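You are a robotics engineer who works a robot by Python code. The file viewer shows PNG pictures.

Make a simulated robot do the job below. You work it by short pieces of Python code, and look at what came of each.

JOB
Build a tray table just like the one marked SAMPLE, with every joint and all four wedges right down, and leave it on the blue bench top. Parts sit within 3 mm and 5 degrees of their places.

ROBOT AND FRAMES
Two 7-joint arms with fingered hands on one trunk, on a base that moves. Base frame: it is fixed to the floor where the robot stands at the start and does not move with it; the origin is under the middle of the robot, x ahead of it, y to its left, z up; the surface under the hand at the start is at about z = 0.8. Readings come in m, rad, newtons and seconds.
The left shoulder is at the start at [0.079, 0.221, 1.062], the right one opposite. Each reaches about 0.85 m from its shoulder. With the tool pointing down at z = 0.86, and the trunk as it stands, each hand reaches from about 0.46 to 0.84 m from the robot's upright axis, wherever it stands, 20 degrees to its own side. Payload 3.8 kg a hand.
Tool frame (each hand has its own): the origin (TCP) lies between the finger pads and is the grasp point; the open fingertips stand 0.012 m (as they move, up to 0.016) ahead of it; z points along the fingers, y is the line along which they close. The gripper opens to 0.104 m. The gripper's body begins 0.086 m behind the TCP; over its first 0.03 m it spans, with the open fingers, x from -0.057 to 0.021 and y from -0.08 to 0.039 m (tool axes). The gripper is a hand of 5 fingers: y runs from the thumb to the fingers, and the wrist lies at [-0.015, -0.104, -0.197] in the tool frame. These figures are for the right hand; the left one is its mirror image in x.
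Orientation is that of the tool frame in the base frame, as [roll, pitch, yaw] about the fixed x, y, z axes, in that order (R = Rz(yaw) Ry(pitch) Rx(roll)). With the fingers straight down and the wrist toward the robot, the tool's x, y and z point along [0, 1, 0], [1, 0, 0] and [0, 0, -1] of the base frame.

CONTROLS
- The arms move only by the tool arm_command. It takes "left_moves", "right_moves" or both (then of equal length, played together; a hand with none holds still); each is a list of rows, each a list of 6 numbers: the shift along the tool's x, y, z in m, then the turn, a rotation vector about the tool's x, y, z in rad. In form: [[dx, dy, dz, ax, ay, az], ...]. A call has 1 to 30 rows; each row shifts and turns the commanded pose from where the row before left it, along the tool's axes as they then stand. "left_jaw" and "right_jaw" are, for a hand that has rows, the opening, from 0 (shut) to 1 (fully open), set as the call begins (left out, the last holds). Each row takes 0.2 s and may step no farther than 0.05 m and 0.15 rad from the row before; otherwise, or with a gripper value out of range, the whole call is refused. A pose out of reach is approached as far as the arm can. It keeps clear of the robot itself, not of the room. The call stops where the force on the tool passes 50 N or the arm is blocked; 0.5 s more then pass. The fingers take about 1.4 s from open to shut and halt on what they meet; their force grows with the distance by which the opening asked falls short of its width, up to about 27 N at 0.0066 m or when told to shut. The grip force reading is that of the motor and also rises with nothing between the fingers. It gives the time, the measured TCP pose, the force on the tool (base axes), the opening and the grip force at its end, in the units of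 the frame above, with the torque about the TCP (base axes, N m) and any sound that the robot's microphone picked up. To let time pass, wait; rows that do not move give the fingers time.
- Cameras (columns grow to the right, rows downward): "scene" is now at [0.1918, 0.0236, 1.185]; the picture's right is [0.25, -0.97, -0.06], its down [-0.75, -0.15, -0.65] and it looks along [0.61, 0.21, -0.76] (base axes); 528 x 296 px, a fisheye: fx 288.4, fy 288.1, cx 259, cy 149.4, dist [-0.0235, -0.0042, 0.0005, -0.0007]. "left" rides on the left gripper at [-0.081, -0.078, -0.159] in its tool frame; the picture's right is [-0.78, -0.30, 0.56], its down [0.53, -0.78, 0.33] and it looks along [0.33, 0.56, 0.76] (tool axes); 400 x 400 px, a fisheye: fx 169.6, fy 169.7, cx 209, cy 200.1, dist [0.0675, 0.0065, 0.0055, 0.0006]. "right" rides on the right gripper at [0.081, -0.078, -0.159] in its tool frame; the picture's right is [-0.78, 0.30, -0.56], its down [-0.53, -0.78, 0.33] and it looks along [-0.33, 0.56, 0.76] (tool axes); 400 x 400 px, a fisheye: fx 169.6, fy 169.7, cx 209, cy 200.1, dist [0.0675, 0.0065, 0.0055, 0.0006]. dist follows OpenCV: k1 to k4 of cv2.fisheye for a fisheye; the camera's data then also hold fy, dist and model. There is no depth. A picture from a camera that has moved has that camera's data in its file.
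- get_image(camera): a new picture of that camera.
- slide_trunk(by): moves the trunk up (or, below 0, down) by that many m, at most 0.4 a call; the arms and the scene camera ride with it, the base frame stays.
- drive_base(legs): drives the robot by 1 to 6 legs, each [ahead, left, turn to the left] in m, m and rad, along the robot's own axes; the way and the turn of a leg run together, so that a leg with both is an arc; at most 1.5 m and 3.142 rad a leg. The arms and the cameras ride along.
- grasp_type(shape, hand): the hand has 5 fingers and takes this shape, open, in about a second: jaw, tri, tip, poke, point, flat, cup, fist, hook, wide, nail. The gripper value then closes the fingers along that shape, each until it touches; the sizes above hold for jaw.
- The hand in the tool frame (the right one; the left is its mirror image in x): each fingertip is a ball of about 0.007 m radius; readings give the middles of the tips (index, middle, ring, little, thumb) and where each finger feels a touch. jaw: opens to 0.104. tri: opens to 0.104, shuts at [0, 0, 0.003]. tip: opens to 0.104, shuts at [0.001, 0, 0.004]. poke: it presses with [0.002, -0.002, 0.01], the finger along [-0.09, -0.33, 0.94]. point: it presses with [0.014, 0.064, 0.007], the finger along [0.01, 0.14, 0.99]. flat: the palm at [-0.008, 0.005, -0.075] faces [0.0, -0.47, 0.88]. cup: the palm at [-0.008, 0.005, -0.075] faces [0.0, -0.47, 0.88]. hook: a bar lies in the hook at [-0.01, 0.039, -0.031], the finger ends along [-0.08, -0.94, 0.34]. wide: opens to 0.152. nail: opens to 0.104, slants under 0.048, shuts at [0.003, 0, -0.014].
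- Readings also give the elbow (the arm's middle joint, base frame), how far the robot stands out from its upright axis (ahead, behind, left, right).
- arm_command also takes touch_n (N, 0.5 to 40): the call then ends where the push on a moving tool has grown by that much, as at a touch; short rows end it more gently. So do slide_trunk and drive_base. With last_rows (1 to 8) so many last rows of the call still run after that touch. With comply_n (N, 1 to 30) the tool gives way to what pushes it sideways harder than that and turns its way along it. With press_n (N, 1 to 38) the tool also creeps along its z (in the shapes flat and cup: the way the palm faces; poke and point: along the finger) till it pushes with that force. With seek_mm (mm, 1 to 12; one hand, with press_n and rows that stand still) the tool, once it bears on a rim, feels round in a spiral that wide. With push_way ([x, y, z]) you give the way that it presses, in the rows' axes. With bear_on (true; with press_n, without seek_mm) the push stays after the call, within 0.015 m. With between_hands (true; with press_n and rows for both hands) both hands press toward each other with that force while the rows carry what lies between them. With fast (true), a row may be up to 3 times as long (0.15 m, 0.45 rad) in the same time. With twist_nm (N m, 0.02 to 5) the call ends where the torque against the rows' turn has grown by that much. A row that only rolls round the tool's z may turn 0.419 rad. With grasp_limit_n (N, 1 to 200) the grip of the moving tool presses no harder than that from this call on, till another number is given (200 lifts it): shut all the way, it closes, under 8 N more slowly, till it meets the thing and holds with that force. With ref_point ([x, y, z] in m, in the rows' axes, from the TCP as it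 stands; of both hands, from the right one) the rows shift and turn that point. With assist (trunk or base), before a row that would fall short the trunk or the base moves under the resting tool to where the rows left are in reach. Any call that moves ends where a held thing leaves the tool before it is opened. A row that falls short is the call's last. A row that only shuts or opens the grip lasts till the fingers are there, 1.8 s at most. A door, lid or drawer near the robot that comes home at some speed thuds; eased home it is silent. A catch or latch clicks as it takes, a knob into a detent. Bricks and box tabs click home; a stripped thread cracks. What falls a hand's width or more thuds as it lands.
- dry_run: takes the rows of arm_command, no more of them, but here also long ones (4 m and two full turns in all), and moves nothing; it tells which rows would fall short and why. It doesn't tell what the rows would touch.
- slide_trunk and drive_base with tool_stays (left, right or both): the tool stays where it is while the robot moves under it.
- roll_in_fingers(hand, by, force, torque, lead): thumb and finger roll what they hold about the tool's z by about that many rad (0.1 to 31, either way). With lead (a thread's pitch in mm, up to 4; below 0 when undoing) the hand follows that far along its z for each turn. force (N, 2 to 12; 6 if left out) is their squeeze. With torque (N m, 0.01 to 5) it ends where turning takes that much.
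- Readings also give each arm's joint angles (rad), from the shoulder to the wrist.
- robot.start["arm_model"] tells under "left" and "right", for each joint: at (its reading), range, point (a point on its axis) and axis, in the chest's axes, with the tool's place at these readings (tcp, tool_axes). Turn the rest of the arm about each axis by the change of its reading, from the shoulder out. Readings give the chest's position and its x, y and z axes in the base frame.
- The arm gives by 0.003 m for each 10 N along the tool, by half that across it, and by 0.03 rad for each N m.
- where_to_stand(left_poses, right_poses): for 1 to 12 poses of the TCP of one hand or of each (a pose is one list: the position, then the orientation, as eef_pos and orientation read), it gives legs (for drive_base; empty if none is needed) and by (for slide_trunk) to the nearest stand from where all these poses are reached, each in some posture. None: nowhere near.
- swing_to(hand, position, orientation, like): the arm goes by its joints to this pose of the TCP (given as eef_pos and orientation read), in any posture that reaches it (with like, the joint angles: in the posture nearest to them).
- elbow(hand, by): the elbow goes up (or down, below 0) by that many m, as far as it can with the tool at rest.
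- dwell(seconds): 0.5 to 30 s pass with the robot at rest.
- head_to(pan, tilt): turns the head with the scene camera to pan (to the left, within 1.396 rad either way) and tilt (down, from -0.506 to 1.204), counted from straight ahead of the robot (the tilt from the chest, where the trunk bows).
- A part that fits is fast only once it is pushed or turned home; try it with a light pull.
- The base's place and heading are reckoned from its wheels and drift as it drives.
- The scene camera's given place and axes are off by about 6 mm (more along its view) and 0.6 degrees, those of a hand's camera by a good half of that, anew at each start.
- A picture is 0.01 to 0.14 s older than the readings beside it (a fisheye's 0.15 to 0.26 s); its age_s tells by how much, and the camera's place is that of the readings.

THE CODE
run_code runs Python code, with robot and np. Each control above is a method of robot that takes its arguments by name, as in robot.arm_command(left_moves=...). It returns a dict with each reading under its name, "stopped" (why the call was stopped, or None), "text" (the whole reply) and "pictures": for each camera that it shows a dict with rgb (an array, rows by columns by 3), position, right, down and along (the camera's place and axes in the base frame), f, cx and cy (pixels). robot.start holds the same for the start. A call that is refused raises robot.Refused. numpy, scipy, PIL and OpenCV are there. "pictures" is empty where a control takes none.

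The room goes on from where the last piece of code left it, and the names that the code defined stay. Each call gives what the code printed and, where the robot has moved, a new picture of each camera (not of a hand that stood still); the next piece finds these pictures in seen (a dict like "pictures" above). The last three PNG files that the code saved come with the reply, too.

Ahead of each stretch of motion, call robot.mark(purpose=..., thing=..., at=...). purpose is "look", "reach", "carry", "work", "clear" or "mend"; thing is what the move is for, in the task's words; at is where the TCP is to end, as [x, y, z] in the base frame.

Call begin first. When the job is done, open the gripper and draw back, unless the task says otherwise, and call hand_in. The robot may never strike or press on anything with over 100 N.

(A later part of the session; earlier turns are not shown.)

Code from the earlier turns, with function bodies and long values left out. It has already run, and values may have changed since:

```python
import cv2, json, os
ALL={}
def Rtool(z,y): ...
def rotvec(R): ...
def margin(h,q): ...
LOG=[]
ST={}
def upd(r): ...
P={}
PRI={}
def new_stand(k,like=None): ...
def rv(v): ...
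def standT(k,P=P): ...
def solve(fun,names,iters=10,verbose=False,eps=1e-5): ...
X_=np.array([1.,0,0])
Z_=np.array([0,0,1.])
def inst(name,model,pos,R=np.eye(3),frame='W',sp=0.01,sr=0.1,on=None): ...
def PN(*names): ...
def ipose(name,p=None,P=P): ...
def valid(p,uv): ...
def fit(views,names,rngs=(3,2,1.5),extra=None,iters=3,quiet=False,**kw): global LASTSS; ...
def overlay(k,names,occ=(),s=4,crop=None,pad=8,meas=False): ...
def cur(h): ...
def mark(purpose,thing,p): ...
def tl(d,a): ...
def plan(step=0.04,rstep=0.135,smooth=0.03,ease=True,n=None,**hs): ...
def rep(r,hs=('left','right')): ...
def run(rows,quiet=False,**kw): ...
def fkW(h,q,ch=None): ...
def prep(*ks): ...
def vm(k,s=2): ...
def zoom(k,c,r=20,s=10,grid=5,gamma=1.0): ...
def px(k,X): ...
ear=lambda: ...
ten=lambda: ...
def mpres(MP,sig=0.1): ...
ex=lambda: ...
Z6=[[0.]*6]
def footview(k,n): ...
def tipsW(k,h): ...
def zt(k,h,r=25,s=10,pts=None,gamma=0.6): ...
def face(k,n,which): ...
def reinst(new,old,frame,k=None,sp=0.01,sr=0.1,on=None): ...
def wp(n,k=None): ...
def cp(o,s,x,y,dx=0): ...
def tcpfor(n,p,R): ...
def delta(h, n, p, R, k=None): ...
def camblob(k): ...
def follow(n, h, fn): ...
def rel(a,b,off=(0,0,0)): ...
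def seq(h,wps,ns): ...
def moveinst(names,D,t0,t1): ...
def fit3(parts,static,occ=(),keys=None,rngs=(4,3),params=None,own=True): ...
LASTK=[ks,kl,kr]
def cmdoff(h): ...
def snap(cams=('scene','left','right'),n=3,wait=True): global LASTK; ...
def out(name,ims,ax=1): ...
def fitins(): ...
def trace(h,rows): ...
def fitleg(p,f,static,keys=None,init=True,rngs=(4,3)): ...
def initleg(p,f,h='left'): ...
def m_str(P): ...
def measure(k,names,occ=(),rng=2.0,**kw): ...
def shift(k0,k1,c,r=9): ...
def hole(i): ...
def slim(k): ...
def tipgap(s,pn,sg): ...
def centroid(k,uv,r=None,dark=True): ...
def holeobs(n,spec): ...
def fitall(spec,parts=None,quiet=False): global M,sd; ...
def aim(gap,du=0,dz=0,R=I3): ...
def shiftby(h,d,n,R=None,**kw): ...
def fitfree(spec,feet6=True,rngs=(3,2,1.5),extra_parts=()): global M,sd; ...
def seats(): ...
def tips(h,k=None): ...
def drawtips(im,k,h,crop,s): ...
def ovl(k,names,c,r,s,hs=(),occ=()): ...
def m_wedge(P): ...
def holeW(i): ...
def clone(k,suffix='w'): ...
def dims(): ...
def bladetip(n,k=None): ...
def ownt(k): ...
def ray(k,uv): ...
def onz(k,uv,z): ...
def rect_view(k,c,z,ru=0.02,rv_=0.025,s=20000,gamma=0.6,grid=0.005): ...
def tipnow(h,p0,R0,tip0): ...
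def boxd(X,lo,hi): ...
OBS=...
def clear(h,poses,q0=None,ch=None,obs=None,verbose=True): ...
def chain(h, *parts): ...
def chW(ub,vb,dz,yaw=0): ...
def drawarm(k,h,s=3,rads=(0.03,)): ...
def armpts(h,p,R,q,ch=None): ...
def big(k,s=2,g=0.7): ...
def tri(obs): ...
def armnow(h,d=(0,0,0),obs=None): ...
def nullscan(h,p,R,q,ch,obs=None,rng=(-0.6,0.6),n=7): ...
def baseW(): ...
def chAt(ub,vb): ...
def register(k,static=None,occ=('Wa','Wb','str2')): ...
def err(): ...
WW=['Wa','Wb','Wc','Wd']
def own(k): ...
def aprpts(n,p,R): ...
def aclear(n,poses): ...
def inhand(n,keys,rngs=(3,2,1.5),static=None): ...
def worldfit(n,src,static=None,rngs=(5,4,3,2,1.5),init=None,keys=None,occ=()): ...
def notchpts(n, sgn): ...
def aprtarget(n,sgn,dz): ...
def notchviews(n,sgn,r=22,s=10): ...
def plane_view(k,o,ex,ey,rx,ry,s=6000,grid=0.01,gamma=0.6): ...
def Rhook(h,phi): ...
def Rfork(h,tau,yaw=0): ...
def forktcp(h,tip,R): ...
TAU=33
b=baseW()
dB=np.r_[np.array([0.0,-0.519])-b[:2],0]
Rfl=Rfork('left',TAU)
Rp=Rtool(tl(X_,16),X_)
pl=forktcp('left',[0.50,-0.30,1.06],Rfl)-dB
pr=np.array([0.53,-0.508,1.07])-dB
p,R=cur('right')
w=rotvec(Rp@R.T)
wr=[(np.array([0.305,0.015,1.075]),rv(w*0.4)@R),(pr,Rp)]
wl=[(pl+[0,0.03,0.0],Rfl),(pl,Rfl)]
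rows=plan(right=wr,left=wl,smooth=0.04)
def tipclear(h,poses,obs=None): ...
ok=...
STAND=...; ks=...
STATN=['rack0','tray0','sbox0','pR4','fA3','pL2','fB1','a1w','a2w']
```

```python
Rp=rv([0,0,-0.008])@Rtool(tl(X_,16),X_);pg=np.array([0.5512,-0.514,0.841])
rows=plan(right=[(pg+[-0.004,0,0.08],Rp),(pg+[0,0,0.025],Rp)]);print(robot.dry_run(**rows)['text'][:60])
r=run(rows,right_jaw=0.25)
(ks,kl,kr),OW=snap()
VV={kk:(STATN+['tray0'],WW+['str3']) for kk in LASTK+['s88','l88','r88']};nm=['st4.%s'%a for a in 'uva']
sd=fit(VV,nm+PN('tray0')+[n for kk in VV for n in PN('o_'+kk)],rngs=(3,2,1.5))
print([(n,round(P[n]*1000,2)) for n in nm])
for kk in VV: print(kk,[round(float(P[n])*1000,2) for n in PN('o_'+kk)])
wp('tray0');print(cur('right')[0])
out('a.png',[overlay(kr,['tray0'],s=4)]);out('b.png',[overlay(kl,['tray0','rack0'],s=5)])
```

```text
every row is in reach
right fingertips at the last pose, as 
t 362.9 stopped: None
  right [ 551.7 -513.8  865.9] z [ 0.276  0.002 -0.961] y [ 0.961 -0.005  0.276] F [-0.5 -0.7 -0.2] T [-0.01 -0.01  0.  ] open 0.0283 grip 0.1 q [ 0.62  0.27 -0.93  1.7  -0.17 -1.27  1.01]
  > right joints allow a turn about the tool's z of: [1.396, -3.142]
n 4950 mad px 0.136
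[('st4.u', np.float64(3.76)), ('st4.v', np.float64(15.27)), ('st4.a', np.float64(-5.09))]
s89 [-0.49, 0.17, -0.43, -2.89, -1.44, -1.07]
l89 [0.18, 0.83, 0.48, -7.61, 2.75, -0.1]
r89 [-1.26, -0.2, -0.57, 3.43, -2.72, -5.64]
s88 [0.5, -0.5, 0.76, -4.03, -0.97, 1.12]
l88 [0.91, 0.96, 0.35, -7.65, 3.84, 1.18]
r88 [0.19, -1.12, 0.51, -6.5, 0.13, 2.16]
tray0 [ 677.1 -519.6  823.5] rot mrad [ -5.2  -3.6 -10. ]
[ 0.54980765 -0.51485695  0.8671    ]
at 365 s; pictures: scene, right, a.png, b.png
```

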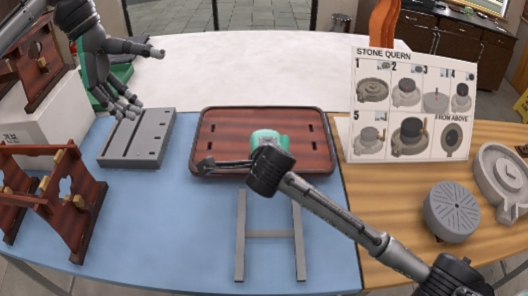

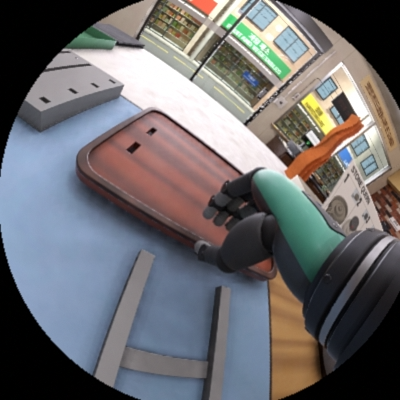

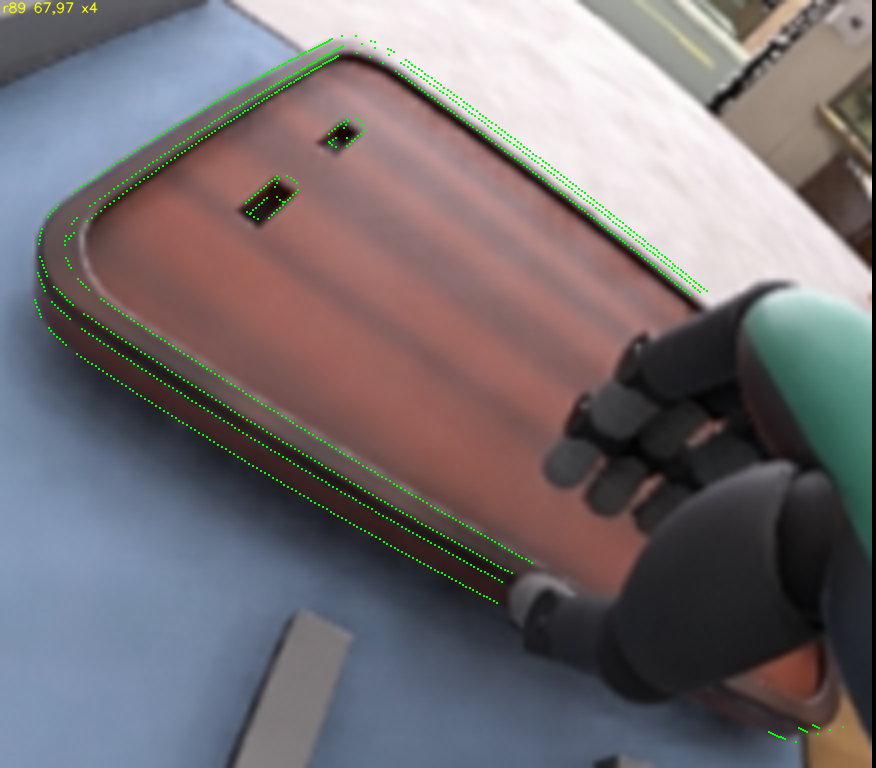

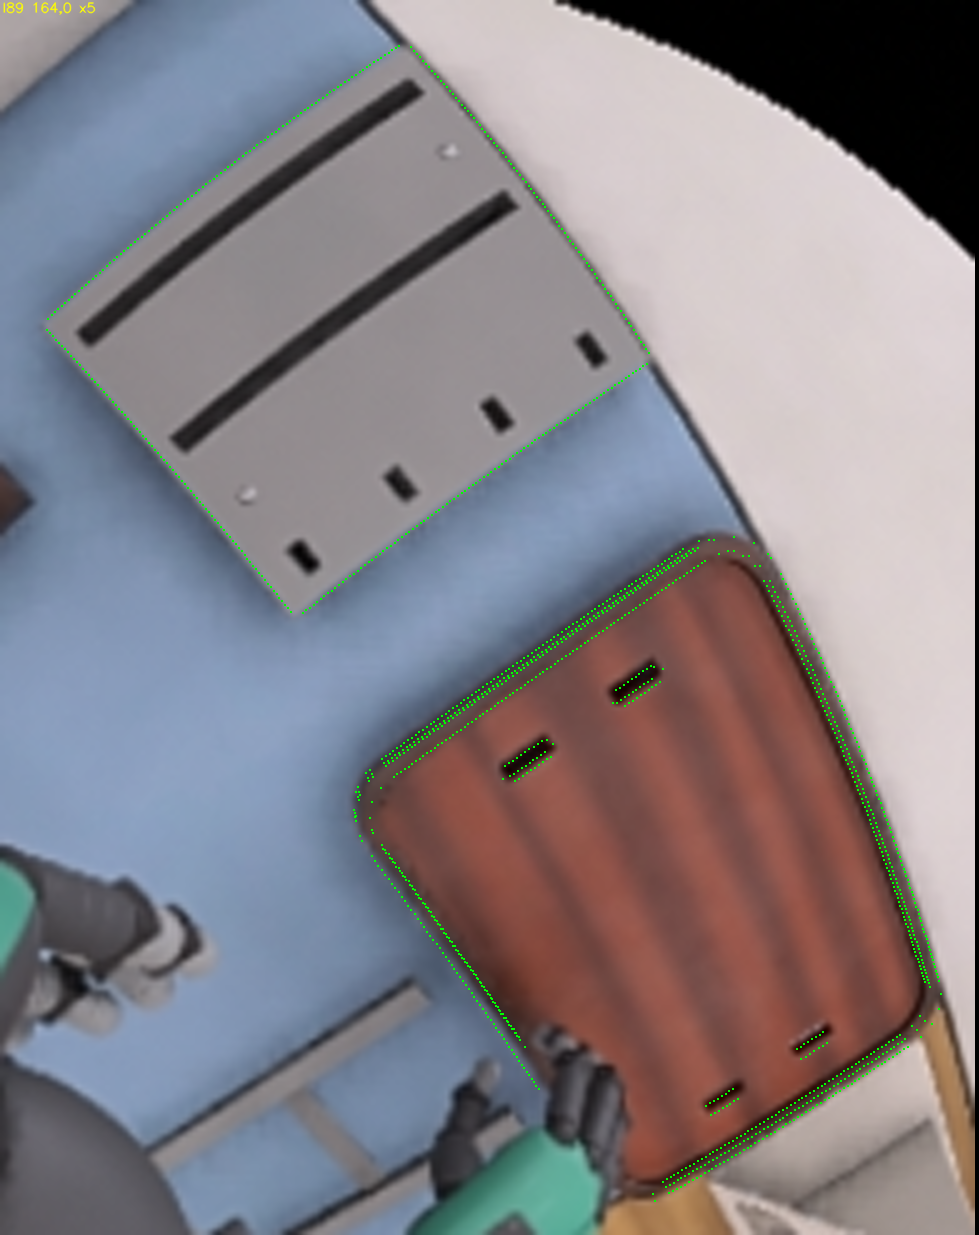

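```python
def thole(a,b): return lambda:np.array([a*P['panel.tc'],b*P['S']/2,P['tray.T']])
def trayobs(n,keys,rad=9,verbose=True,skip=()):
    M=[]
    for k in keys:
        R,t=ipose(n,ALL[k])
        for a in(1,-1):
            for b in(1,-1):
                if (k,a,b) in skip: continue
                q=px(k,R@thole(a,b)()+t)
                if not valid(ALL[k],q[None])[0]: continue
                c,ar=centroid(k,q,rad+4);c,ar=centroid(k,c,rad+4)
                X=np.array([R@(thole(a,b)()+[i*0.016,j*0.005,0])+t for i,j in((1,1),(1,-1),(-1,-1),(-1,1))]);e=cv2.contourArea(px(k,X).astype(np.float32))
                good=np.linalg.norm(c-q)<4 and 0.5<ar/e<1.7
                if verbose: print(k,a,b,np.round(c-q,2),round(ar/e,2),'' if good else 'BAD',end='; ')
                if good: M.append((n,thole(a,b),{k:c}))
        if verbose: print()
    return M
keys=['s88','l88','r88','s89','l89','r89']
M=trayobs('tray0',keys)
M0=trayobs('tray0',['s61','l61','r61','l66','l67','r60','r73','r81','r82'])
```

```text
s88 1 1 [ 0.3  -0.06] 0.89 ; s88 -1 1 [0.48 0.33] 0.82 ; 
l88 1 1 [-0.52 -1.02] 0.93 ; l88 1 -1 [ 0.24 -1.46] 0.81 ; l88 -1 1 [-0.21 -0.82] 0.95 ; l88 -1 -1 [ 0.78 -1.58] 1.03 ; 
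r88 1 1 [-0.12 -0.29] 0.91 ; r88 -1 1 [ 0.68 -0.51] 0.87 ; 
s89 1 1 [0.3  0.36] 0.9 ; s89 1 -1 [-0.1   0.12] 0.9 ; s89 -1 1 [0.44 0.12] 0.79 ; s89 -1 -1 [-0.   -0.33] 0.92 ; 
l89 1 1 [-0.54 -0.86] 0.93 ; l89 1 -1 [ 0.06 -1.21] 0.78 ; l89 -1 1 [-0.34 -0.66] 0.94 ; l89 -1 -1 [ 0.62 -1.43] 1.04 ; 
r89 1 1 [-1.84  1.3 ] 0.87 ; r89 -1 1 [-1.63  1.65] 0.93 ; 
s61 1 1 [-0.51  0.31] 0.85 ; s61 1 -1 [-0.81  0.12] 0.92 ; s61 -1 1 [-0.23  0.44] 0.86 ; s61 -1 -1 [-0.72 -0.51] 0.97 ; 
l61 1 1 [-0.52  0.2 ] 0.92 ; l61 1 -1 [-1.02 -0.05] 0.96 ; l61 -1 1 [-0.28  0.01] 0.9 ; l61 -1 -1 [-1.18 -0.82] 0.95 ; 
r61 1 1 [ 0.18 -0.04] 0.87 ; r61 1 -1 [-0.18 -0.76] 0.88 ; r61 -1 1 [ 0.49 -0.03] 0.88 ; r61 -1 -1 [ 0.25 -1.31] 0.89 ; 
l66 1 1 [-2.98  0.1 ] 0.98 ; l66 -1 1 [-3.2  -1.31] 1.0 ; 
l67 1 1 [-0.26 -0.11] 0.99 ; l67 1 -1 [-1.18 -0.13] 0.81 ; l67 -1 1 [-0.14 -0.47] 1.03 ; l67 -1 -1 [-1.53 -0.93] 0.97 ; 
r60 1 1 [-0.5 -0. ] 0.88 ; r60 -1 1 [-0.25  0.03] 0.92 ; 
r73 1 1 [-0.69  0.8 ] 0.88 ; r73 1 -1 [-1.04 -0.06] 0.9 ; r73 -1 1 [-0.38  1.08] 0.91 ; 
r81 1 1 [-1.27  0.53] 0.92 ; r81 -1 1 [-1.13  0.64] 0.91 ; 
r82 1 1 [-1.32  0.63] 0.84 ; r82 -1 1 [-1.21  1.03] 0.88 ;
at 365 s; pictures: none, as the robot has not moved
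```

```python
inst('tray1','tray',[0.679,-0.519,0.8205],sp=[0.005,0.005,0.002],sr=[0.003,0.003,0.03])
M=[('tray1',f,o) for n,f,o in M]
inst('tray0','tray',[0.679,-0.519,0.8205],sp=[0.005,0.005,0.002],sr=[0.003,0.003,0.03])
keys0=['s61','l61','r61','l66','l67','r60','r73','r81']
M0=[m for m in M0 if list(m[2])[0] in keys0]
VV={kk:(STATN,WW+['str3','tray1']) for kk in keys};VV.update({kk:(['rack0','sbox0','pR4','fA3','pL2','fB1'],WW+['str3','tray0']) for kk in keys0})
ex=lambda:np.repeat(mpres(M+M0,0.2),3)
sd=fit(VV,['st4.%s'%a for a in 'uva']+PN('tray1','tray0')+[n for kk in VV for n in PN('o_'+kk)],rngs=(2,1.5),extra=ex)
wp('tray0');wp('tray1');print([round(float(sd[n])*1000,2) for n in PN('tray1')],np.round(np.std(mpres(M,1)),2),np.round(np.std(mpres(M0,1)),2))
for kk in keys: print(kk,[round(float(P[n])*1000,2) for n in PN('o_'+kk)])
print([round(P['st4.'+a]*1000,2) for a in 'uva'],cur('right')[0])
Rt_,tt_=ipose('tray1')
out('a.png',[plane_view('r89',np.array([tt_[0],tt_[1]+0.09,tt_[2]]),X_,Z_,(-0.16,-0.09),(-0.03,0.04),s=10000,grid=0.005),ovl('r89',['tray1'],[105,170],36,10)])
out('b.png',[rect_view('l89',tt_+[-0.06,0.15,0],tt_[2]+0.0175,0.09,0.045,s=6000,grid=0.01)])
```

```text
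n 6526 mad px 0.103
tray0 [ 679.8 -519.6  819.7] rot mrad [-2.7  1.3 -0.4]
tray1 [ 680.1 -519.2  820. ] rot mrad [-5.  -0.5 -0.1]
[0.21, 0.13, 0.24, 1.25, 2.17, 0.93] 0.19 0.14
s88 [0.25, -0.24, 0.22, -3.04, -0.98, 0.1]
l88 [0.78, 1.31, 0.86, -8.34, 2.7, 0.8]
r88 [-1.47, -0.82, -0.21, -2.25, 0.32, -3.4]
s89 [0.61, 0.4, -0.62, -2.66, -0.75, -0.34]
l89 [0.43, 1.21, 0.97, -8.09, 1.84, 0.61]
r89 [-0.57, -1.73, 1.59, -1.84, -2.09, -0.26]
[np.float64(3.52), np.float64(14.96), np.float64(-4.96)] [ 0.54963365 -0.51509993  0.8671    ]
at 365 s; pictures: a.png, b.png
```

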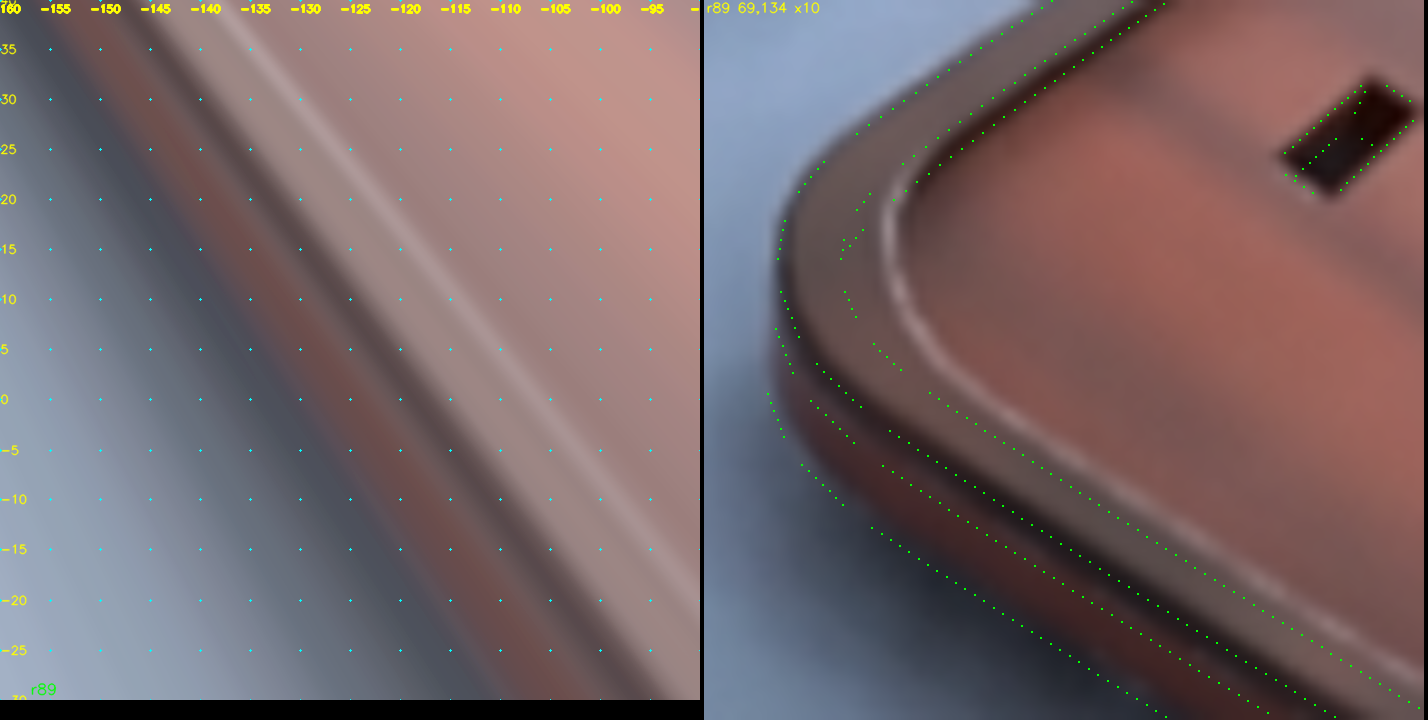

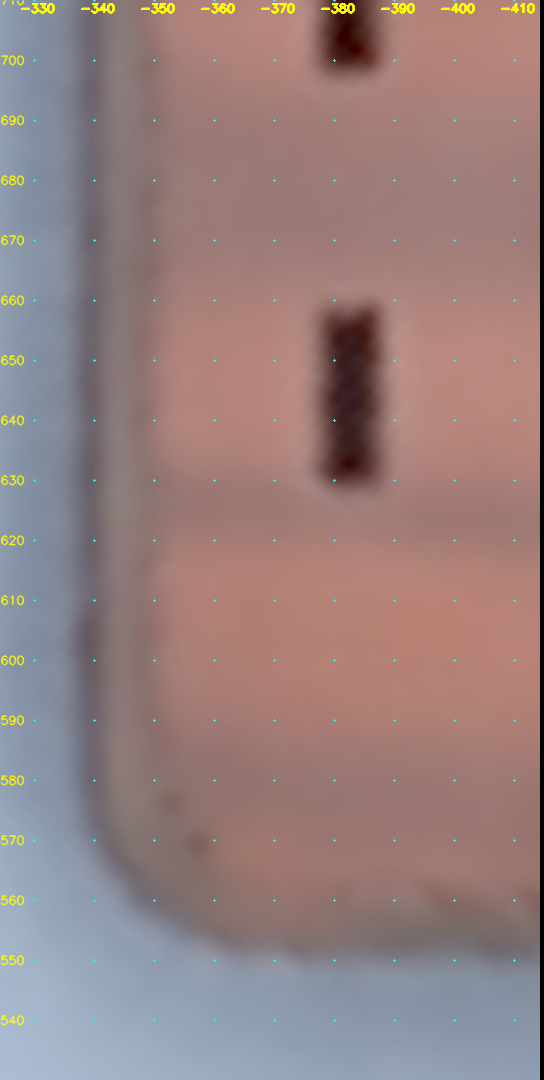

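```python
P['tray.rw']=0.0098
Rp=Rtool(tl(X_,16),X_);pg=np.array([0.5545,-0.514,0.8385]);c=cmdoff('right');print(c)
r=run(seq('right',[(pg-0.7*c,Rp)],[4]),touch_n=4)
r=run({'right_moves':Z6},right_jaw=0,grasp_limit_n=10);print(ST['right_fingertips'])
(ks,kl,kr),OW=snap();print(tips('right'))
out('a.png',[zoom(kr,px(kr,cur('right')[0]),45,8,grid=100,gamma=0.6),zoom(kl,px(kl,cur('right')[0]),24,15,grid=100,gamma=0.6)])
```

```text
[ 0.00151277  0.00088408 -0.0007057 ]
t 368.9 stopped: None
  right [ 555.1 -514.1  838.6] z [ 0.278 -0.006 -0.961] y [ 0.961 -0.003  0.278] F [-0.7 -0.3 -0.3] T [-0.01  0.02 -0.01] open 0.0283 grip 0.1 q [ 0.61  0.26 -0.96  1.62 -0.2  -1.21  1.05]
  > right joints allow a turn about the tool's z of: [1.222, -2.793]
t 370.5 stopped: None
  right [ 555.5 -514.5  839. ] z [ 0.278 -0.006 -0.961] y [ 0.961 -0.003  0.278] F [-0.1 -0.4  2.8] T [ 0.01 -0.04  0.  ] open 0.0088 grip 10.0 q [ 0.61  0.26 -0.96  1.62 -0.2  -1.21  1.05]
  > left_mean force: [-0.15, 0.19, 0.06]
  > right_mean force: [0.87, 0.34, 0.71]
  > right_touch: [[0.0063, 0.0059, 0.0027], [-0.0097, 0.007, 0.0079], [-0.0273, 0.0058, 0.0043], -, [-0.0004, -0.0049, 0.0042]]
  > right joints allow a turn about the tool's z of: [1.222, -2.793]
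[[0.0054, 0.0109, 0.0042], [-0.0107, 0.0112, 0.0045], [-0.0267, 0.0105, 0.0], [-0.042, 0.0082, -0.011], [0.0, -0.0098, 0.0024]]
[[ 0.56586768 -0.50942853  0.83817014]
 [ 0.5669192  -0.52493538  0.83796579]
 [ 0.56386322 -0.5415911   0.84292948]
 [ 0.55854369 -0.55610593  0.85284321]
 [ 0.54621925 -0.51415684  0.83406259]]
at 373 s; pictures: scene, right, a.png
```

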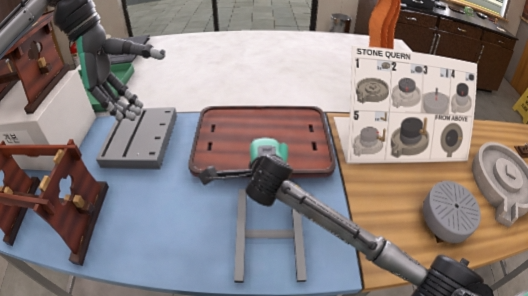

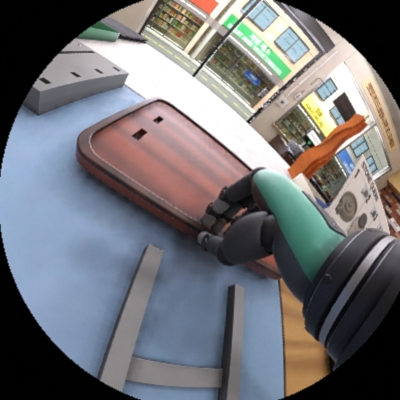

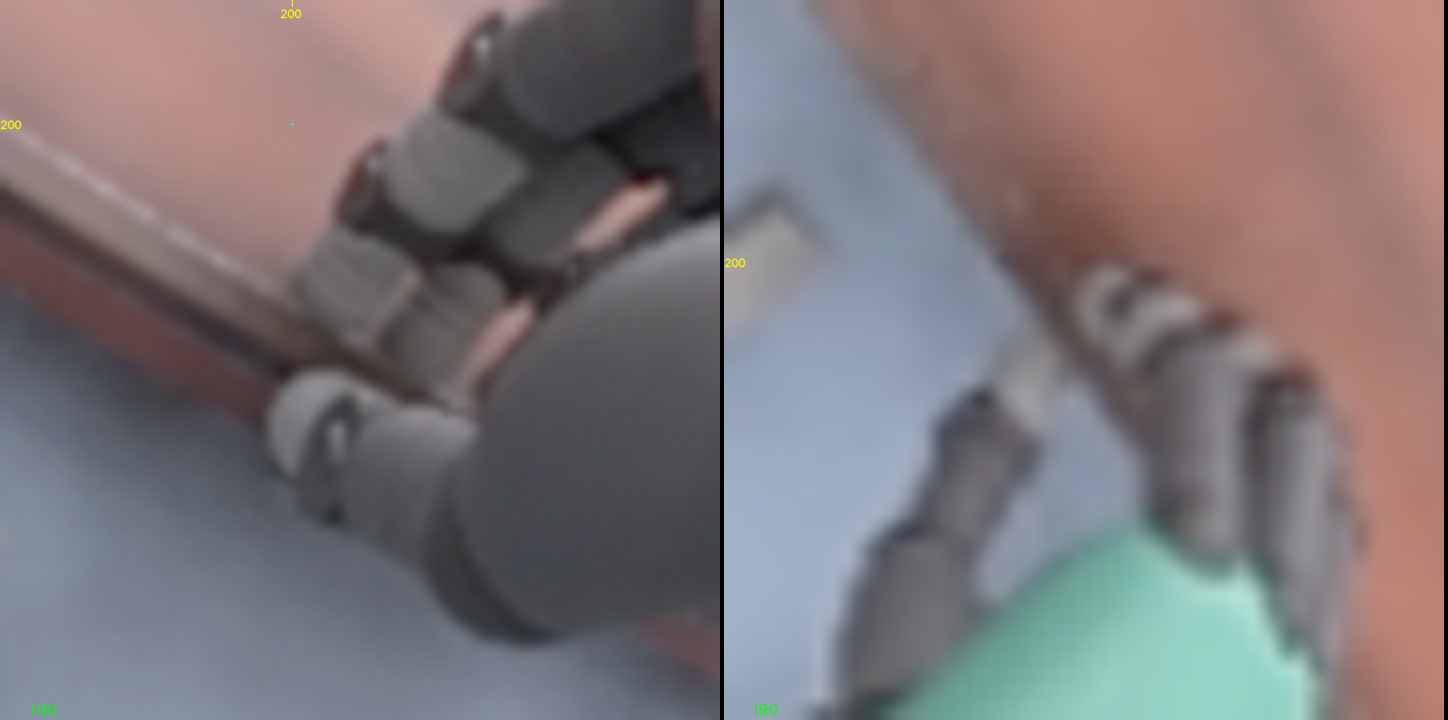

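```python
mark('work','tray top',[0.42,-0.514,0.837])
r=follow('tray1','right',lambda:shiftby('right',[-0.065,0,0.001],7,touch_n=12));print(ST['right_fingertips'])
(ks,kl,kr),OW=snap();print(standT(STAND)[0]@np.array(ST['right_mean force']))
out('a.png',[overlay(kl,['tray1'],s=4),overlay(ks,['tray1'],s=4,pad=20)])
```

```text
t 376.4 stopped: None
  right [ 490.7 -512.1  840.1] z [ 0.28  -0.008 -0.96 ] y [ 0.96  -0.006  0.28 ] F [2.2 0.5 3.3] T [ 0.02 -0.06  0.05] open 0.0048 grip 10.1 q [ 0.5   0.33 -1.01  1.85 -0.28 -1.32  1.09]
  > right_touch: [-, [-0.0142, 0.007, 0.0107], -, -, -]
  > right joints allow a turn about the tool's z of: [1.222, -4.189]
[[0.0054, 0.0074, 0.0039], [-0.0105, 0.01, 0.004], [-0.0279, 0.0087, -0.0007], [-0.042, 0.0074, -0.0119], [-0.0006, -0.0032, 0.0006]]
[2.32265695 1.12918762 3.58      ]
at 379 s; pictures: scene, right, a.png
```

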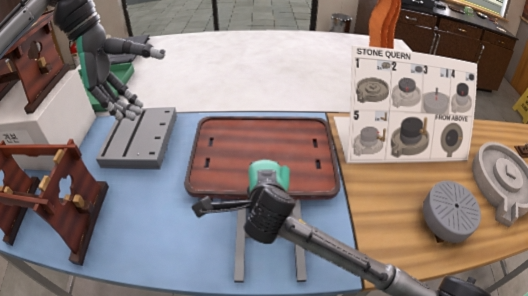

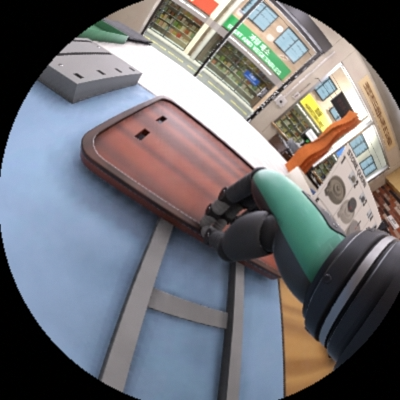

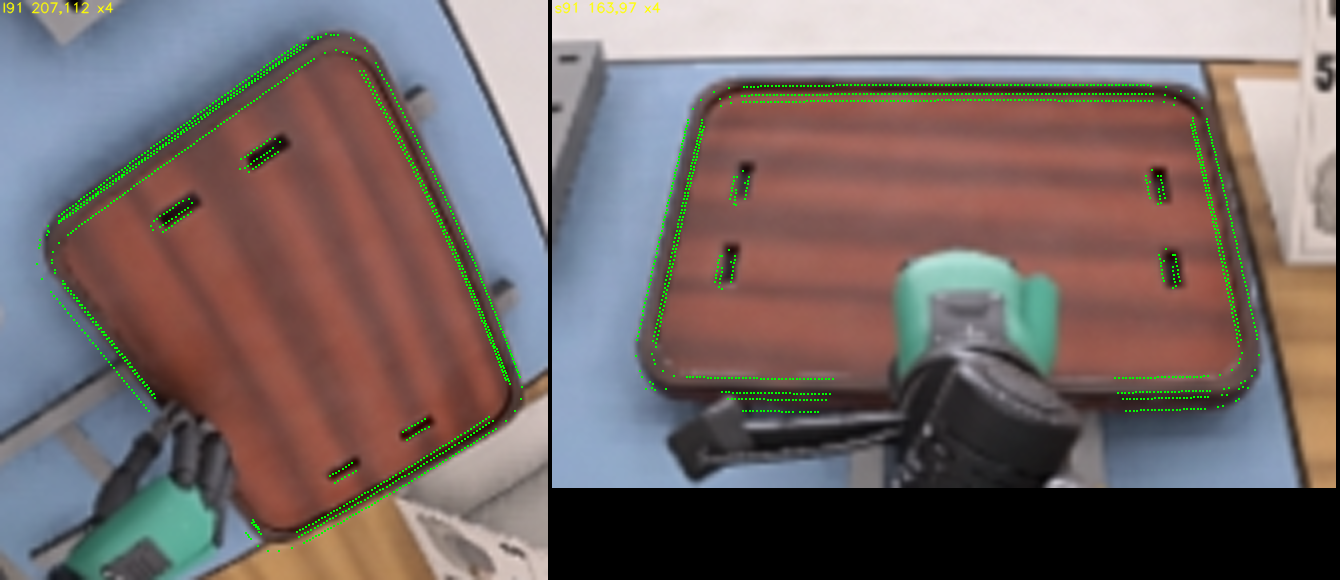

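```python
def trayfit(n,keys=None,skip=(),static=None,edges=False,verbose=False):
    keys=keys or LASTK;static=static or STATN
    VV={kk:(static,WW+['str3',n]) for kk in keys};oo=[x for kk in VV for x in PN('o_'+kk)]
    fit(VV,oo,rngs=(3,2,1.5),quiet=True)
    for it in range(2):
        M=trayobs(n,keys,verbose=verbose and it==1,skip=skip)
        r_,sd=solve(lambda:mpres(M,0.2),PN(n))
    sd=fit(VV,PN(n)+oo,rngs=(1.5,),extra=lambda:np.repeat(mpres(M,0.2),2),quiet=True)
    print(len(M),'holes, rms px %.2f'%np.std(mpres(M,1)),'sd',[round(float(sd[x])*1000,1) for x in PN(n)]);return wp(n)
Rt_,tt_=trayfit('tray1',verbose=True)
print('near edge underside',tt_+Rt_@[-0.1305,0,0],'plate top at rim',tt_+Rt_@[-0.1205,0,0.0114]);print(tips('right'))
out('a.png',[zoom(kr,px(kr,cur('right')[0]),45,8,grid=100,gamma=0.6),overlay(kl,['tray1'],s=4)])
```

```text
s91 1 1 [ 0.91 -0.85] 0.73 ; s91 1 -1 [1.19 0.1 ] 1.0 ; s91 -1 1 [ 0.77 -0.56] 0.84 ; s91 -1 -1 [ 1.16 -0.13] 0.94 ; 
l91 1 1 [-0.1  -0.09] 0.94 ; l91 1 -1 [-0.25 -0.01] 0.99 ; l91 -1 1 [-0.15 -0.05] 0.97 ; l91 -1 -1 [ 0.18 -0.08] 1.0 ; 
r91 1 1 [-0.   -0.08] 0.69 ; r91 -1 1 [-0.3   0.06] 0.95 ; 
10 holes, rms px 0.31 sd [0.3, 0.2, 0.3, 2.0, 4.5, 1.5]
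tray1 [ 620.7 -520.6  821.9] rot mrad [ -3.7 -58.4 -15.9]
near edge underside [ 0.49040194 -0.51854081  0.8142797 ] plate top at rim [ 0.49971885 -0.51865133  0.82624393]
[[ 0.49855951 -0.50619427  0.83986722]
 [ 0.50137155 -0.52250899  0.83899985]
 [ 0.49874043 -0.5398821   0.84321793]
 [ 0.49430359 -0.55392319  0.85366313]
 [ 0.48911984 -0.5121625   0.83860513]]
at 379 s; pictures: a.png
```

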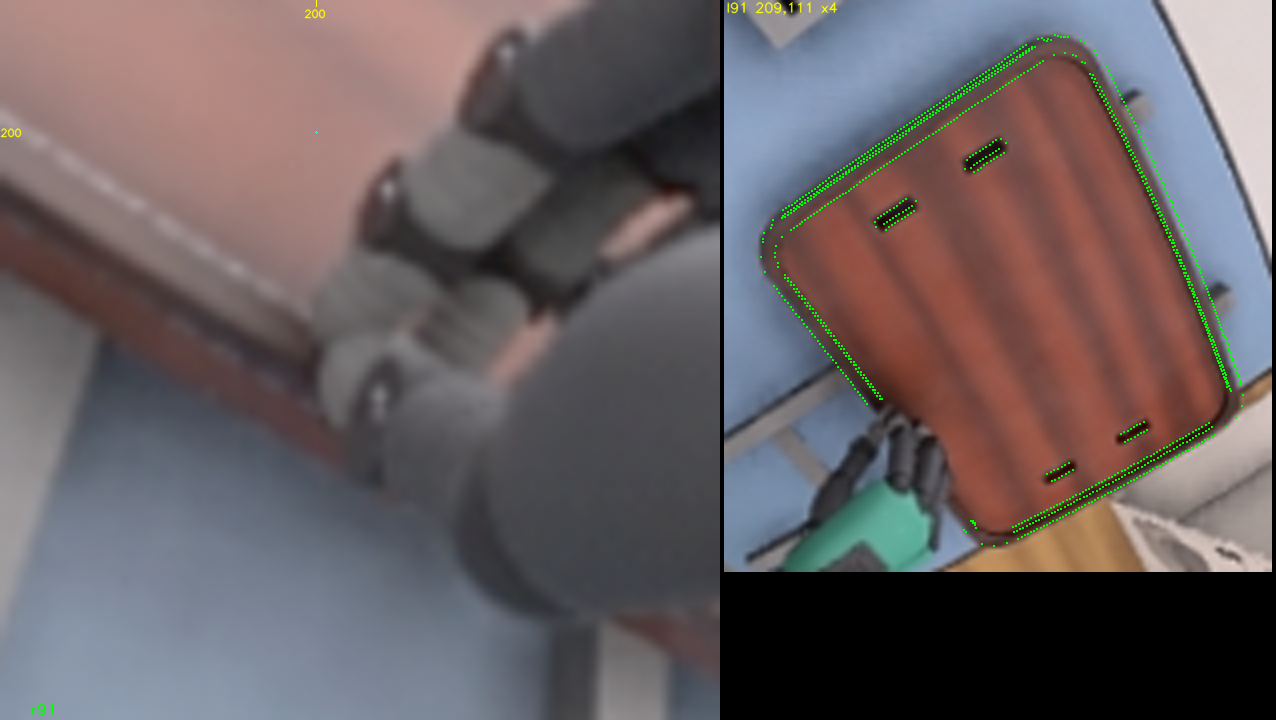

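```python
mark('mend','tray top',[0.491,-0.513,0.832])
p,R=cur('right');c=cmdoff('right');print(c)
r=run(seq('right',[(np.array([p[0]+0.001,-0.513,0.8318])-c*[0.5,0.5,0.8],Rp)],[2]),right_jaw=0.215);print(ST['right_fingertips'])
upd(robot.dwell(seconds=0.5));print(standT(STAND)[0]@np.array(ST['right_mean force']),tips('right'),LOG[-1].get('right_touch'))
```

```text
[-3.92266024e-05 -1.63246691e-03 -4.70652077e-04]
t 380.1 stopped: None
  right [ 489.7 -512.7  837.1] z [ 0.278  0.004 -0.961] y [ 0.961 -0.     0.278] F [-5.7 -1.7 12.1] T [ 0.05 -0.09 -0.03] open 0.0225 grip 0.0 q [ 0.49  0.34 -1.    1.84 -0.27 -1.3   1.1 ]
  > right_touch: [[0.0061, 0.01, 0.0071], -, -, -, -]
  > right joints allow a turn about the tool's z of: [1.222, -4.189]
[[0.006, 0.0105, 0.001], [-0.0115, 0.0206, 0.0042], [-0.0274, 0.0185, 0.0002], [-0.0438, 0.0199, -0.0116], [0.0004, -0.0202, 0.0027]]
[-0.04870164 -0.01132035  4.63      ] [[ 0.5101834  -0.506928    0.8349774 ]
 [ 0.50769964 -0.52403145  0.83569381]
 [ 0.50783156 -0.54023415  0.83852136]
 [ 0.50591526 -0.55664796  0.85022924]
 [ 0.47132022 -0.51246078  0.82539345]] [[0.0099, 0.0213, 0.0113], [-0.0093, 0.0159, 0.0108], None, None, None]
at 381 s; pictures: scene, right
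```

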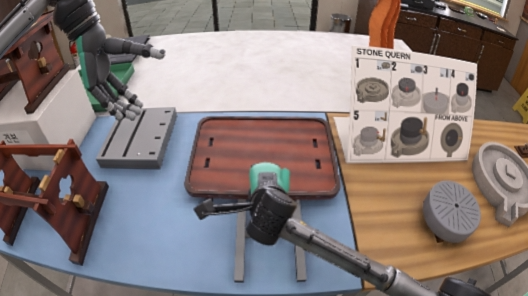

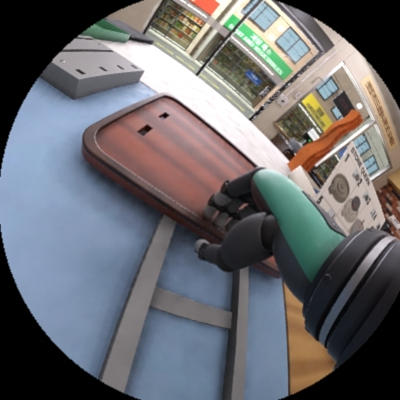

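```python
mark('work','tray top',[0.412,-0.513,0.833])
p0_=cur('right')[0]
r=shiftby('right',[-0.079,0.0,0.0],8,touch_n=14);print(ST['right_fingertips'])
P['tray1.x']+=cur('right')[0][0]-p0_[0]+0.002;P['tray1.z']-=0.003;P['tray1.ry']+=0.03
for n in PN('tray1'): PRI[n]=(P[n],0.01 if len(n)==7 else 0.05)
(ks,kl,kr),OW=snap();print(standT(STAND)[0]@np.array(ST['right_mean force']))
Rt_,tt_=trayfit('tray1',verbose=True)
out('a.png',[overlay(kl,['tray1'],s=4,pad=30),overlay(ks,['tray1'],s=4,pad=20)])
```

```text
t 384.6 stopped: None
  right [ 414.4 -513.5  832.9] z [ 0.278 -0.001 -0.961] y [0.961 0.    0.278] F [3.2 0.  2.7] T [-0.02 -0.07 -0.01] open 0.024 grip 0.1 q [ 0.35  0.41 -1.08  2.05 -0.4  -1.4   1.16]
  > right_touch: [[0.0058, 0.0126, 0.0024], [-0.0103, 0.0153, 0.0082], -, -, -]
  > right joints allow a turn about the tool's z of: [1.222, -4.712]
[[0.006, 0.0178, 0.0039], [-0.0107, 0.0187, 0.0043], [-0.0274, 0.0185, 0.0002], [-0.0438, 0.0199, -0.0116], [0.0004, -0.0202, 0.0027]]
[3.55863992 1.03251243 3.43      ]
s92 1 1 [ 0.47 -0.47] 0.96 ; s92 1 -1 [1.17 0.09] 0.99 ; s92 -1 1 [ 0.44 -0.39] 0.89 ; s92 -1 -1 [ 1.03 -0.16] 1.0 ; 
l92 1 1 [-0.37 -0.03] 0.97 ; l92 1 -1 [-0.39  0.  ] 0.96 ; l92 -1 1 [-0.15 -0.04] 0.98 ; l92 -1 -1 [ 0.09 -0.07] 1.0 ; 
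r92 1 1 [-0.17 -0.1 ] 0.84 ; r92 -1 1 [-0.32  0.  ] 0.99 ; 
10 holes, rms px 0.25 sd [0.3, 0.2, 0.3, 1.9, 4.3, 1.4]
tray1 [ 547.5 -518.7  819.2] rot mrad [ -6.9 -28.9   4.6]
at 387 s; pictures: scene, right, a.png
```

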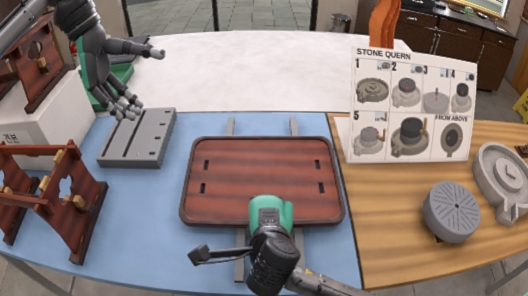

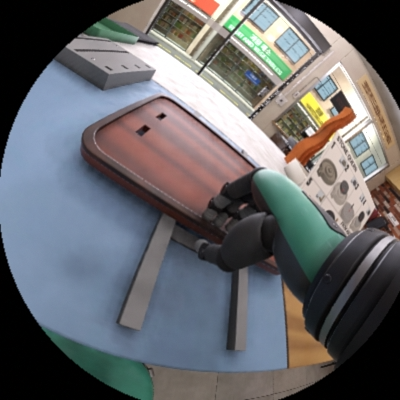

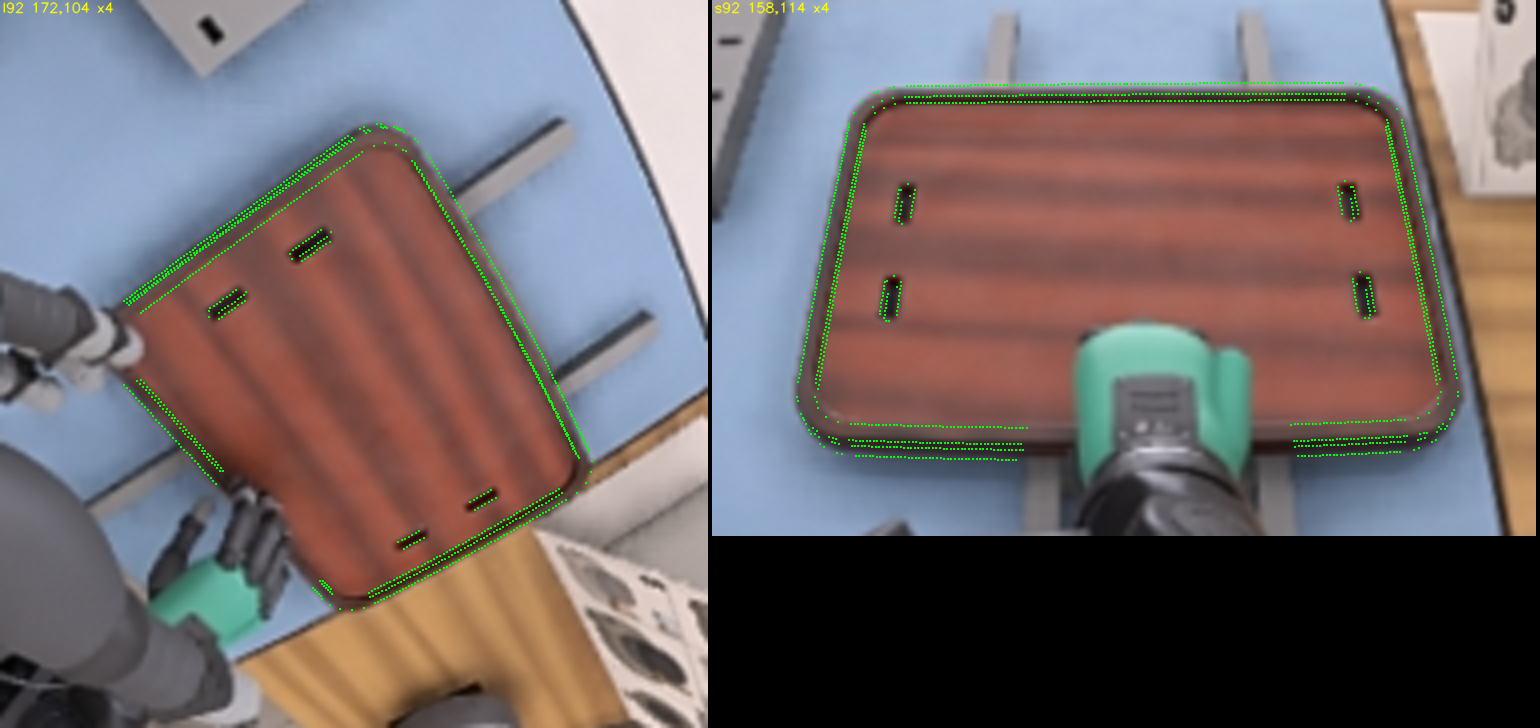

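```python
yawT=0.004;cT=np.array([0.5475,-0.5187]);eyT=np.array([-np.sin(yawT),np.cos(yawT),0])
def forkpose(h,s,z,c=None,yaw=None,du=0):
    sg=-1 if h=='right' else 1;yaw=yawT if yaw is None else yaw;c=cT if c is None else c
    ey=np.array([-np.sin(yaw),np.cos(yaw),0]);R=Rfork(h,TAU,yaw)
    return forktcp(h,np.array([c[0]+du,c[1],z])+sg*ey*(0.177-s),R),R
OBS['tray']=([0.417,-0.696,0.815],[0.678,-0.342,0.841])
p,R=cur('right');pr,Rr=forkpose('right',-0.018,0.862);pl,Rl=forkpose('left',-0.018,0.862);w=rotvec(Rr@R.T)
r1=seq('right',[(p+[0.003,0,0.03],R)],[2])
wr=[(np.array([0.47,-0.60,0.93]),rv(w*0.45)@R),(pr+[-0.01,0,0.04],Rr),(pr,Rr)]
wl=[(pl+[0,0,0.05],Rl),(pl,Rl)]
mark('clear','tray top',p+[0.003,0,0.03]);r=run(r1,quiet=True)
rows=plan(right=wr,left=wl,smooth=0.03);print(len(rows['left_moves']),robot.dry_run(**rows)['text'][:100])
JT={'right':np.array([[0.006,0.059,0.003],[-0.011,0.059,0.004],[-0.028,0.06,0],[-0.043,0.057,-0.019],[0,-0.06,0.002]])};JT['left']=JT['right']*[-1,1,1]
def tipclear(h,poses,obs=None):
    return [min((round(float(boxd(JT[h]@R.T+p,lo,hi).min()-0.008),3),k) for k,(lo,hi) in (obs or OBS).items()) for p,R in poses]
for h in('right','left'):
    tr=trace(h,rows[h+'_moves']);res=clear(h,tr,verbose=False)
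    for (b_,e,q),a,t_ in list(zip(res,tipclear(h,tr),tr))[1::2]: print(h,np.round(t_[0],3),np.round(q,2),'m%.2f e%.3f'%(margin(h,q).min(),e),'%.3f %s %s'%b_,a)
print(fkW('left',np.array(ST['left_joint angles']))[2][3])
```

```text
16 every row is in reach
left fingertips at the last pose, as now bent (base frame): [[0.65, -0.085, 0.
right [ 0.429 -0.535  0.878] [ 0.34  0.34 -0.87  2.12 -0.25 -1.56  1.09] m0.39 e0.000 0.084 knuck tray (0.033, 'tray')
right [ 0.446 -0.561  0.899] [ 0.48  0.41 -0.81  2.11  0.04 -1.69  1.29] m0.31 e0.000 0.101 knuck tray (0.044, 'tray')
right [ 0.463 -0.588  0.921] [ 1.11  0.74 -1.28  2.06  0.69 -1.56  1.87] m0.45 e0.000 0.118 knuck tray (0.053, 'tray')
right [ 0.481 -0.612  0.933] [ 1.43  0.84 -1.52  1.96  1.05 -1.38  2.04] m0.55 e0.000 0.124 knuck tray (0.054, 'tray')
right [ 0.501 -0.633  0.939] [ 1.49  0.87 -1.56  1.82  1.29 -1.3   2.06] m0.69 e0.000 0.121 knuck tray (0.051, 'tray')
right [ 0.521 -0.654  0.945] [ 1.5   0.88 -1.55  1.67  1.51 -1.28  2.06] m0.72 e0.000 0.109 cam card (0.05, 'tray')
right [ 0.541 -0.675  0.951] [ 1.5   0.88 -1.53  1.5   1.71 -1.29  2.06] m0.72 e0.000 0.067 cam card (0.052, 'tray')
right [ 0.559 -0.684  0.913] [ 1.41  0.82 -1.51  1.33  1.76 -1.26  2.01] m0.75 e0.000 0.030 cam card (0.018, 'tray')
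left [ 0.521 -0.33   1.091] [ 1.85  0.97 -1.63  1.55  1.97 -1.49  2.15] m0.52 e0.000 0.144 knuck aF (0.153, 'aF')
left [ 0.528 -0.335  1.065] [ 1.79  0.95 -1.64  1.53  1.94 -1.44  2.14] m0.57 e0.000 0.129 knuck aF (0.15, 'aF')
left [ 0.536 -0.34   1.039] [ 1.73  0.92 -1.62  1.51  1.91 -1.4   2.13] m0.61 e0.000 0.118 knuck aF (0.142, 'tray')
left [ 0.543 -0.345  1.013] [ 1.66  0.9  -1.6   1.48  1.87 -1.37  2.12] m0.64 e0.000 0.112 knuck aF (0.115, 'tray')
left [ 0.551 -0.349  0.987] [ 1.59  0.86 -1.58  1.44  1.84 -1.33  2.1 ] m0.67 e0.000 0.110 knuck aF (0.089, 'tray')
left [ 0.556 -0.353  0.96 ] [ 1.53  0.83 -1.56  1.4   1.81 -1.3   2.08] m0.71 e0.000 0.112 palm aF (0.062, 'tray')
left [ 0.558 -0.354  0.933] [ 1.46  0.81 -1.53  1.37  1.77 -1.27  2.06] m0.74 e0.000 0.108 palm aF (0.036, 'tray')
left [ 0.558 -0.354  0.913] [ 1.41  0.8  -1.51  1.34  1.75 -1.25  2.05] m0.76 e0.000 0.095 knuck tray (0.018, 'tray')
[ 0.22167103 -0.06745749  1.21692823]
at 388 s; pictures: scene, right
```

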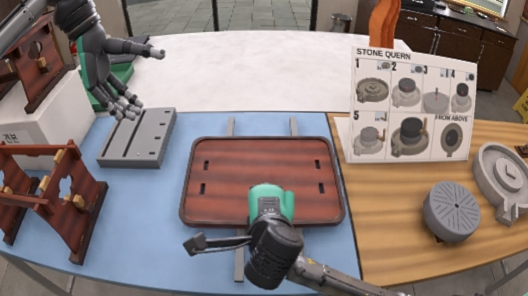

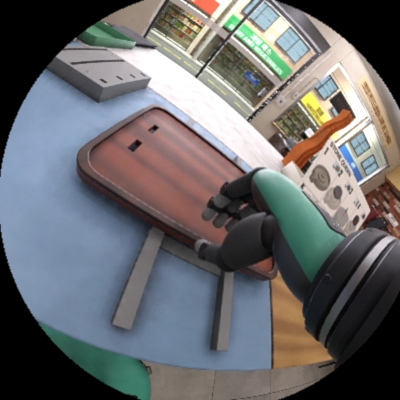

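```python
mark('reach','tray top',forkpose('right',0.008,0.809)[0])
r=run(rows,right_jaw=1.0,left_jaw=1.0)
(ks,kl,kr),OW=snap();print(ST['left_fingertips'],ST['right_fingertips'])
print(armnow('left'),armnow('left',np.array([0,0,-0.053])),fkW('left',np.array(ST['left_joint angles']))[2][3])
Rt_,tt_=trayfit('tray1',verbose=True)
for h in('left','right'): print(h,np.round(1000*(tips(h)-tt_)@Rt_,1))
for k in LASTK: print(k,[round(float(P[n])*1000,2) for n in PN('o_'+k)])
out('a.png',[ovl(kl,['tray1'],[215,170],(110,100),4),ovl(kr,['tray1'],[200,170],(110,100),4)])
```

```text
t 393.0 stopped: None
  right [ 557.3 -684.6  914.9] z [-0.002  0.837 -0.547] y [ 0.006 -0.547 -0.837] F [ 1.   0.3 -0.7] T [ 0.01 -0.01 -0.02] open 0.1008 grip 0.1 q [ 0.75  0.39 -0.28  1.36  0.86 -1.85  1.86]
  left [ 557.9 -354.3  911.9] z [ 0.003 -0.839 -0.544] y [-0.007  0.544 -0.839] F [ 0.4  0.2 -0.9] T [-0.03 -0.01  0.  ] open 0.0953 grip 0.0 q [ 1.32  0.8  -1.38  1.35  1.67 -1.3   2.06]
  > left joints allow a turn about the tool's z of: [1.222, -0.873]
  > right joints allow a turn about the tool's z of: [0.873, -2.967]
[[-0.0058, 0.058, 0.0031], [0.0112, 0.0583, 0.0041], [0.0283, 0.0594, -0.0009], [0.0436, 0.0567, -0.0186], [0.0003, -0.0597, 0.0005]] [[0.0059, 0.0579, 0.0011], [-0.0107, 0.0591, 0.004], [-0.0286, 0.0595, -0.0006], [-0.0433, 0.0569, -0.0194], [0.0, -0.0587, 0.0027]]
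[(0.088, 'elb', 'pR'), (0.093, 'elb', 'pR')] [(0.036, 'elb', 'pR'), (0.04, 'elb', 'pR')] [ 0.24760974 -0.10289279  1.14407311]
s93 1 1 [-0.12 -0.74] 0.9 ; s93 1 -1 [0.94 0.17] 1.0 ; s93 -1 1 [-0.19 -0.14] 0.88 ; s93 -1 -1 [0.58 0.01] 0.97 ; 
l93 1 1 [-0.17 -0.52] 1.01 ; l93 1 -1 [0.08 0.32] 0.95 ; l93 -1 1 [-0.39 -0.31] 1.02 ; l93 -1 -1 [0.47 0.19] 1.11 ; 
r93 1 1 [-0.12 -0.02] 0.95 ; r93 1 -1 [ 0.43 -0.14] 0.97 ; r93 -1 1 [0.31 0.1 ] 1.07 ; r93 -1 -1 [-0.11 -0.45] 1.03 ; 
12 holes, rms px 0.30 sd [0.2, 0.2, 0.3, 1.4, 4.1, 0.9]
tray1 [ 547.9 -519.2  818.3] rot mrad [ -2.4 -26.5   7.7]
left [[ 18.2 193.6  43.3]
 [  1.2 192.9  43. ]
 [-15.8 197.7  45.3]
 [-30.8 211.1  57.7]
 [ 15.1 131.5 143.4]]
right [[  15.5 -196.4   46.7]
 [  -1.1 -194.5   44.5]
 [ -19.  -198.6   47.1]
 [ -33.4 -212.9   59.8]
 [  12.  -131.4  143.7]]
s93 [-0.3, 0.47, 0.18, -4.02, -1.67, -0.53]
l93 [0.85, -0.14, 1.26, -4.12, 2.97, 1.53]
r93 [-0.72, 0.56, 0.49, -4.03, -4.65, 3.24]
at 396 s; pictures: scene, right, left, a.png
```

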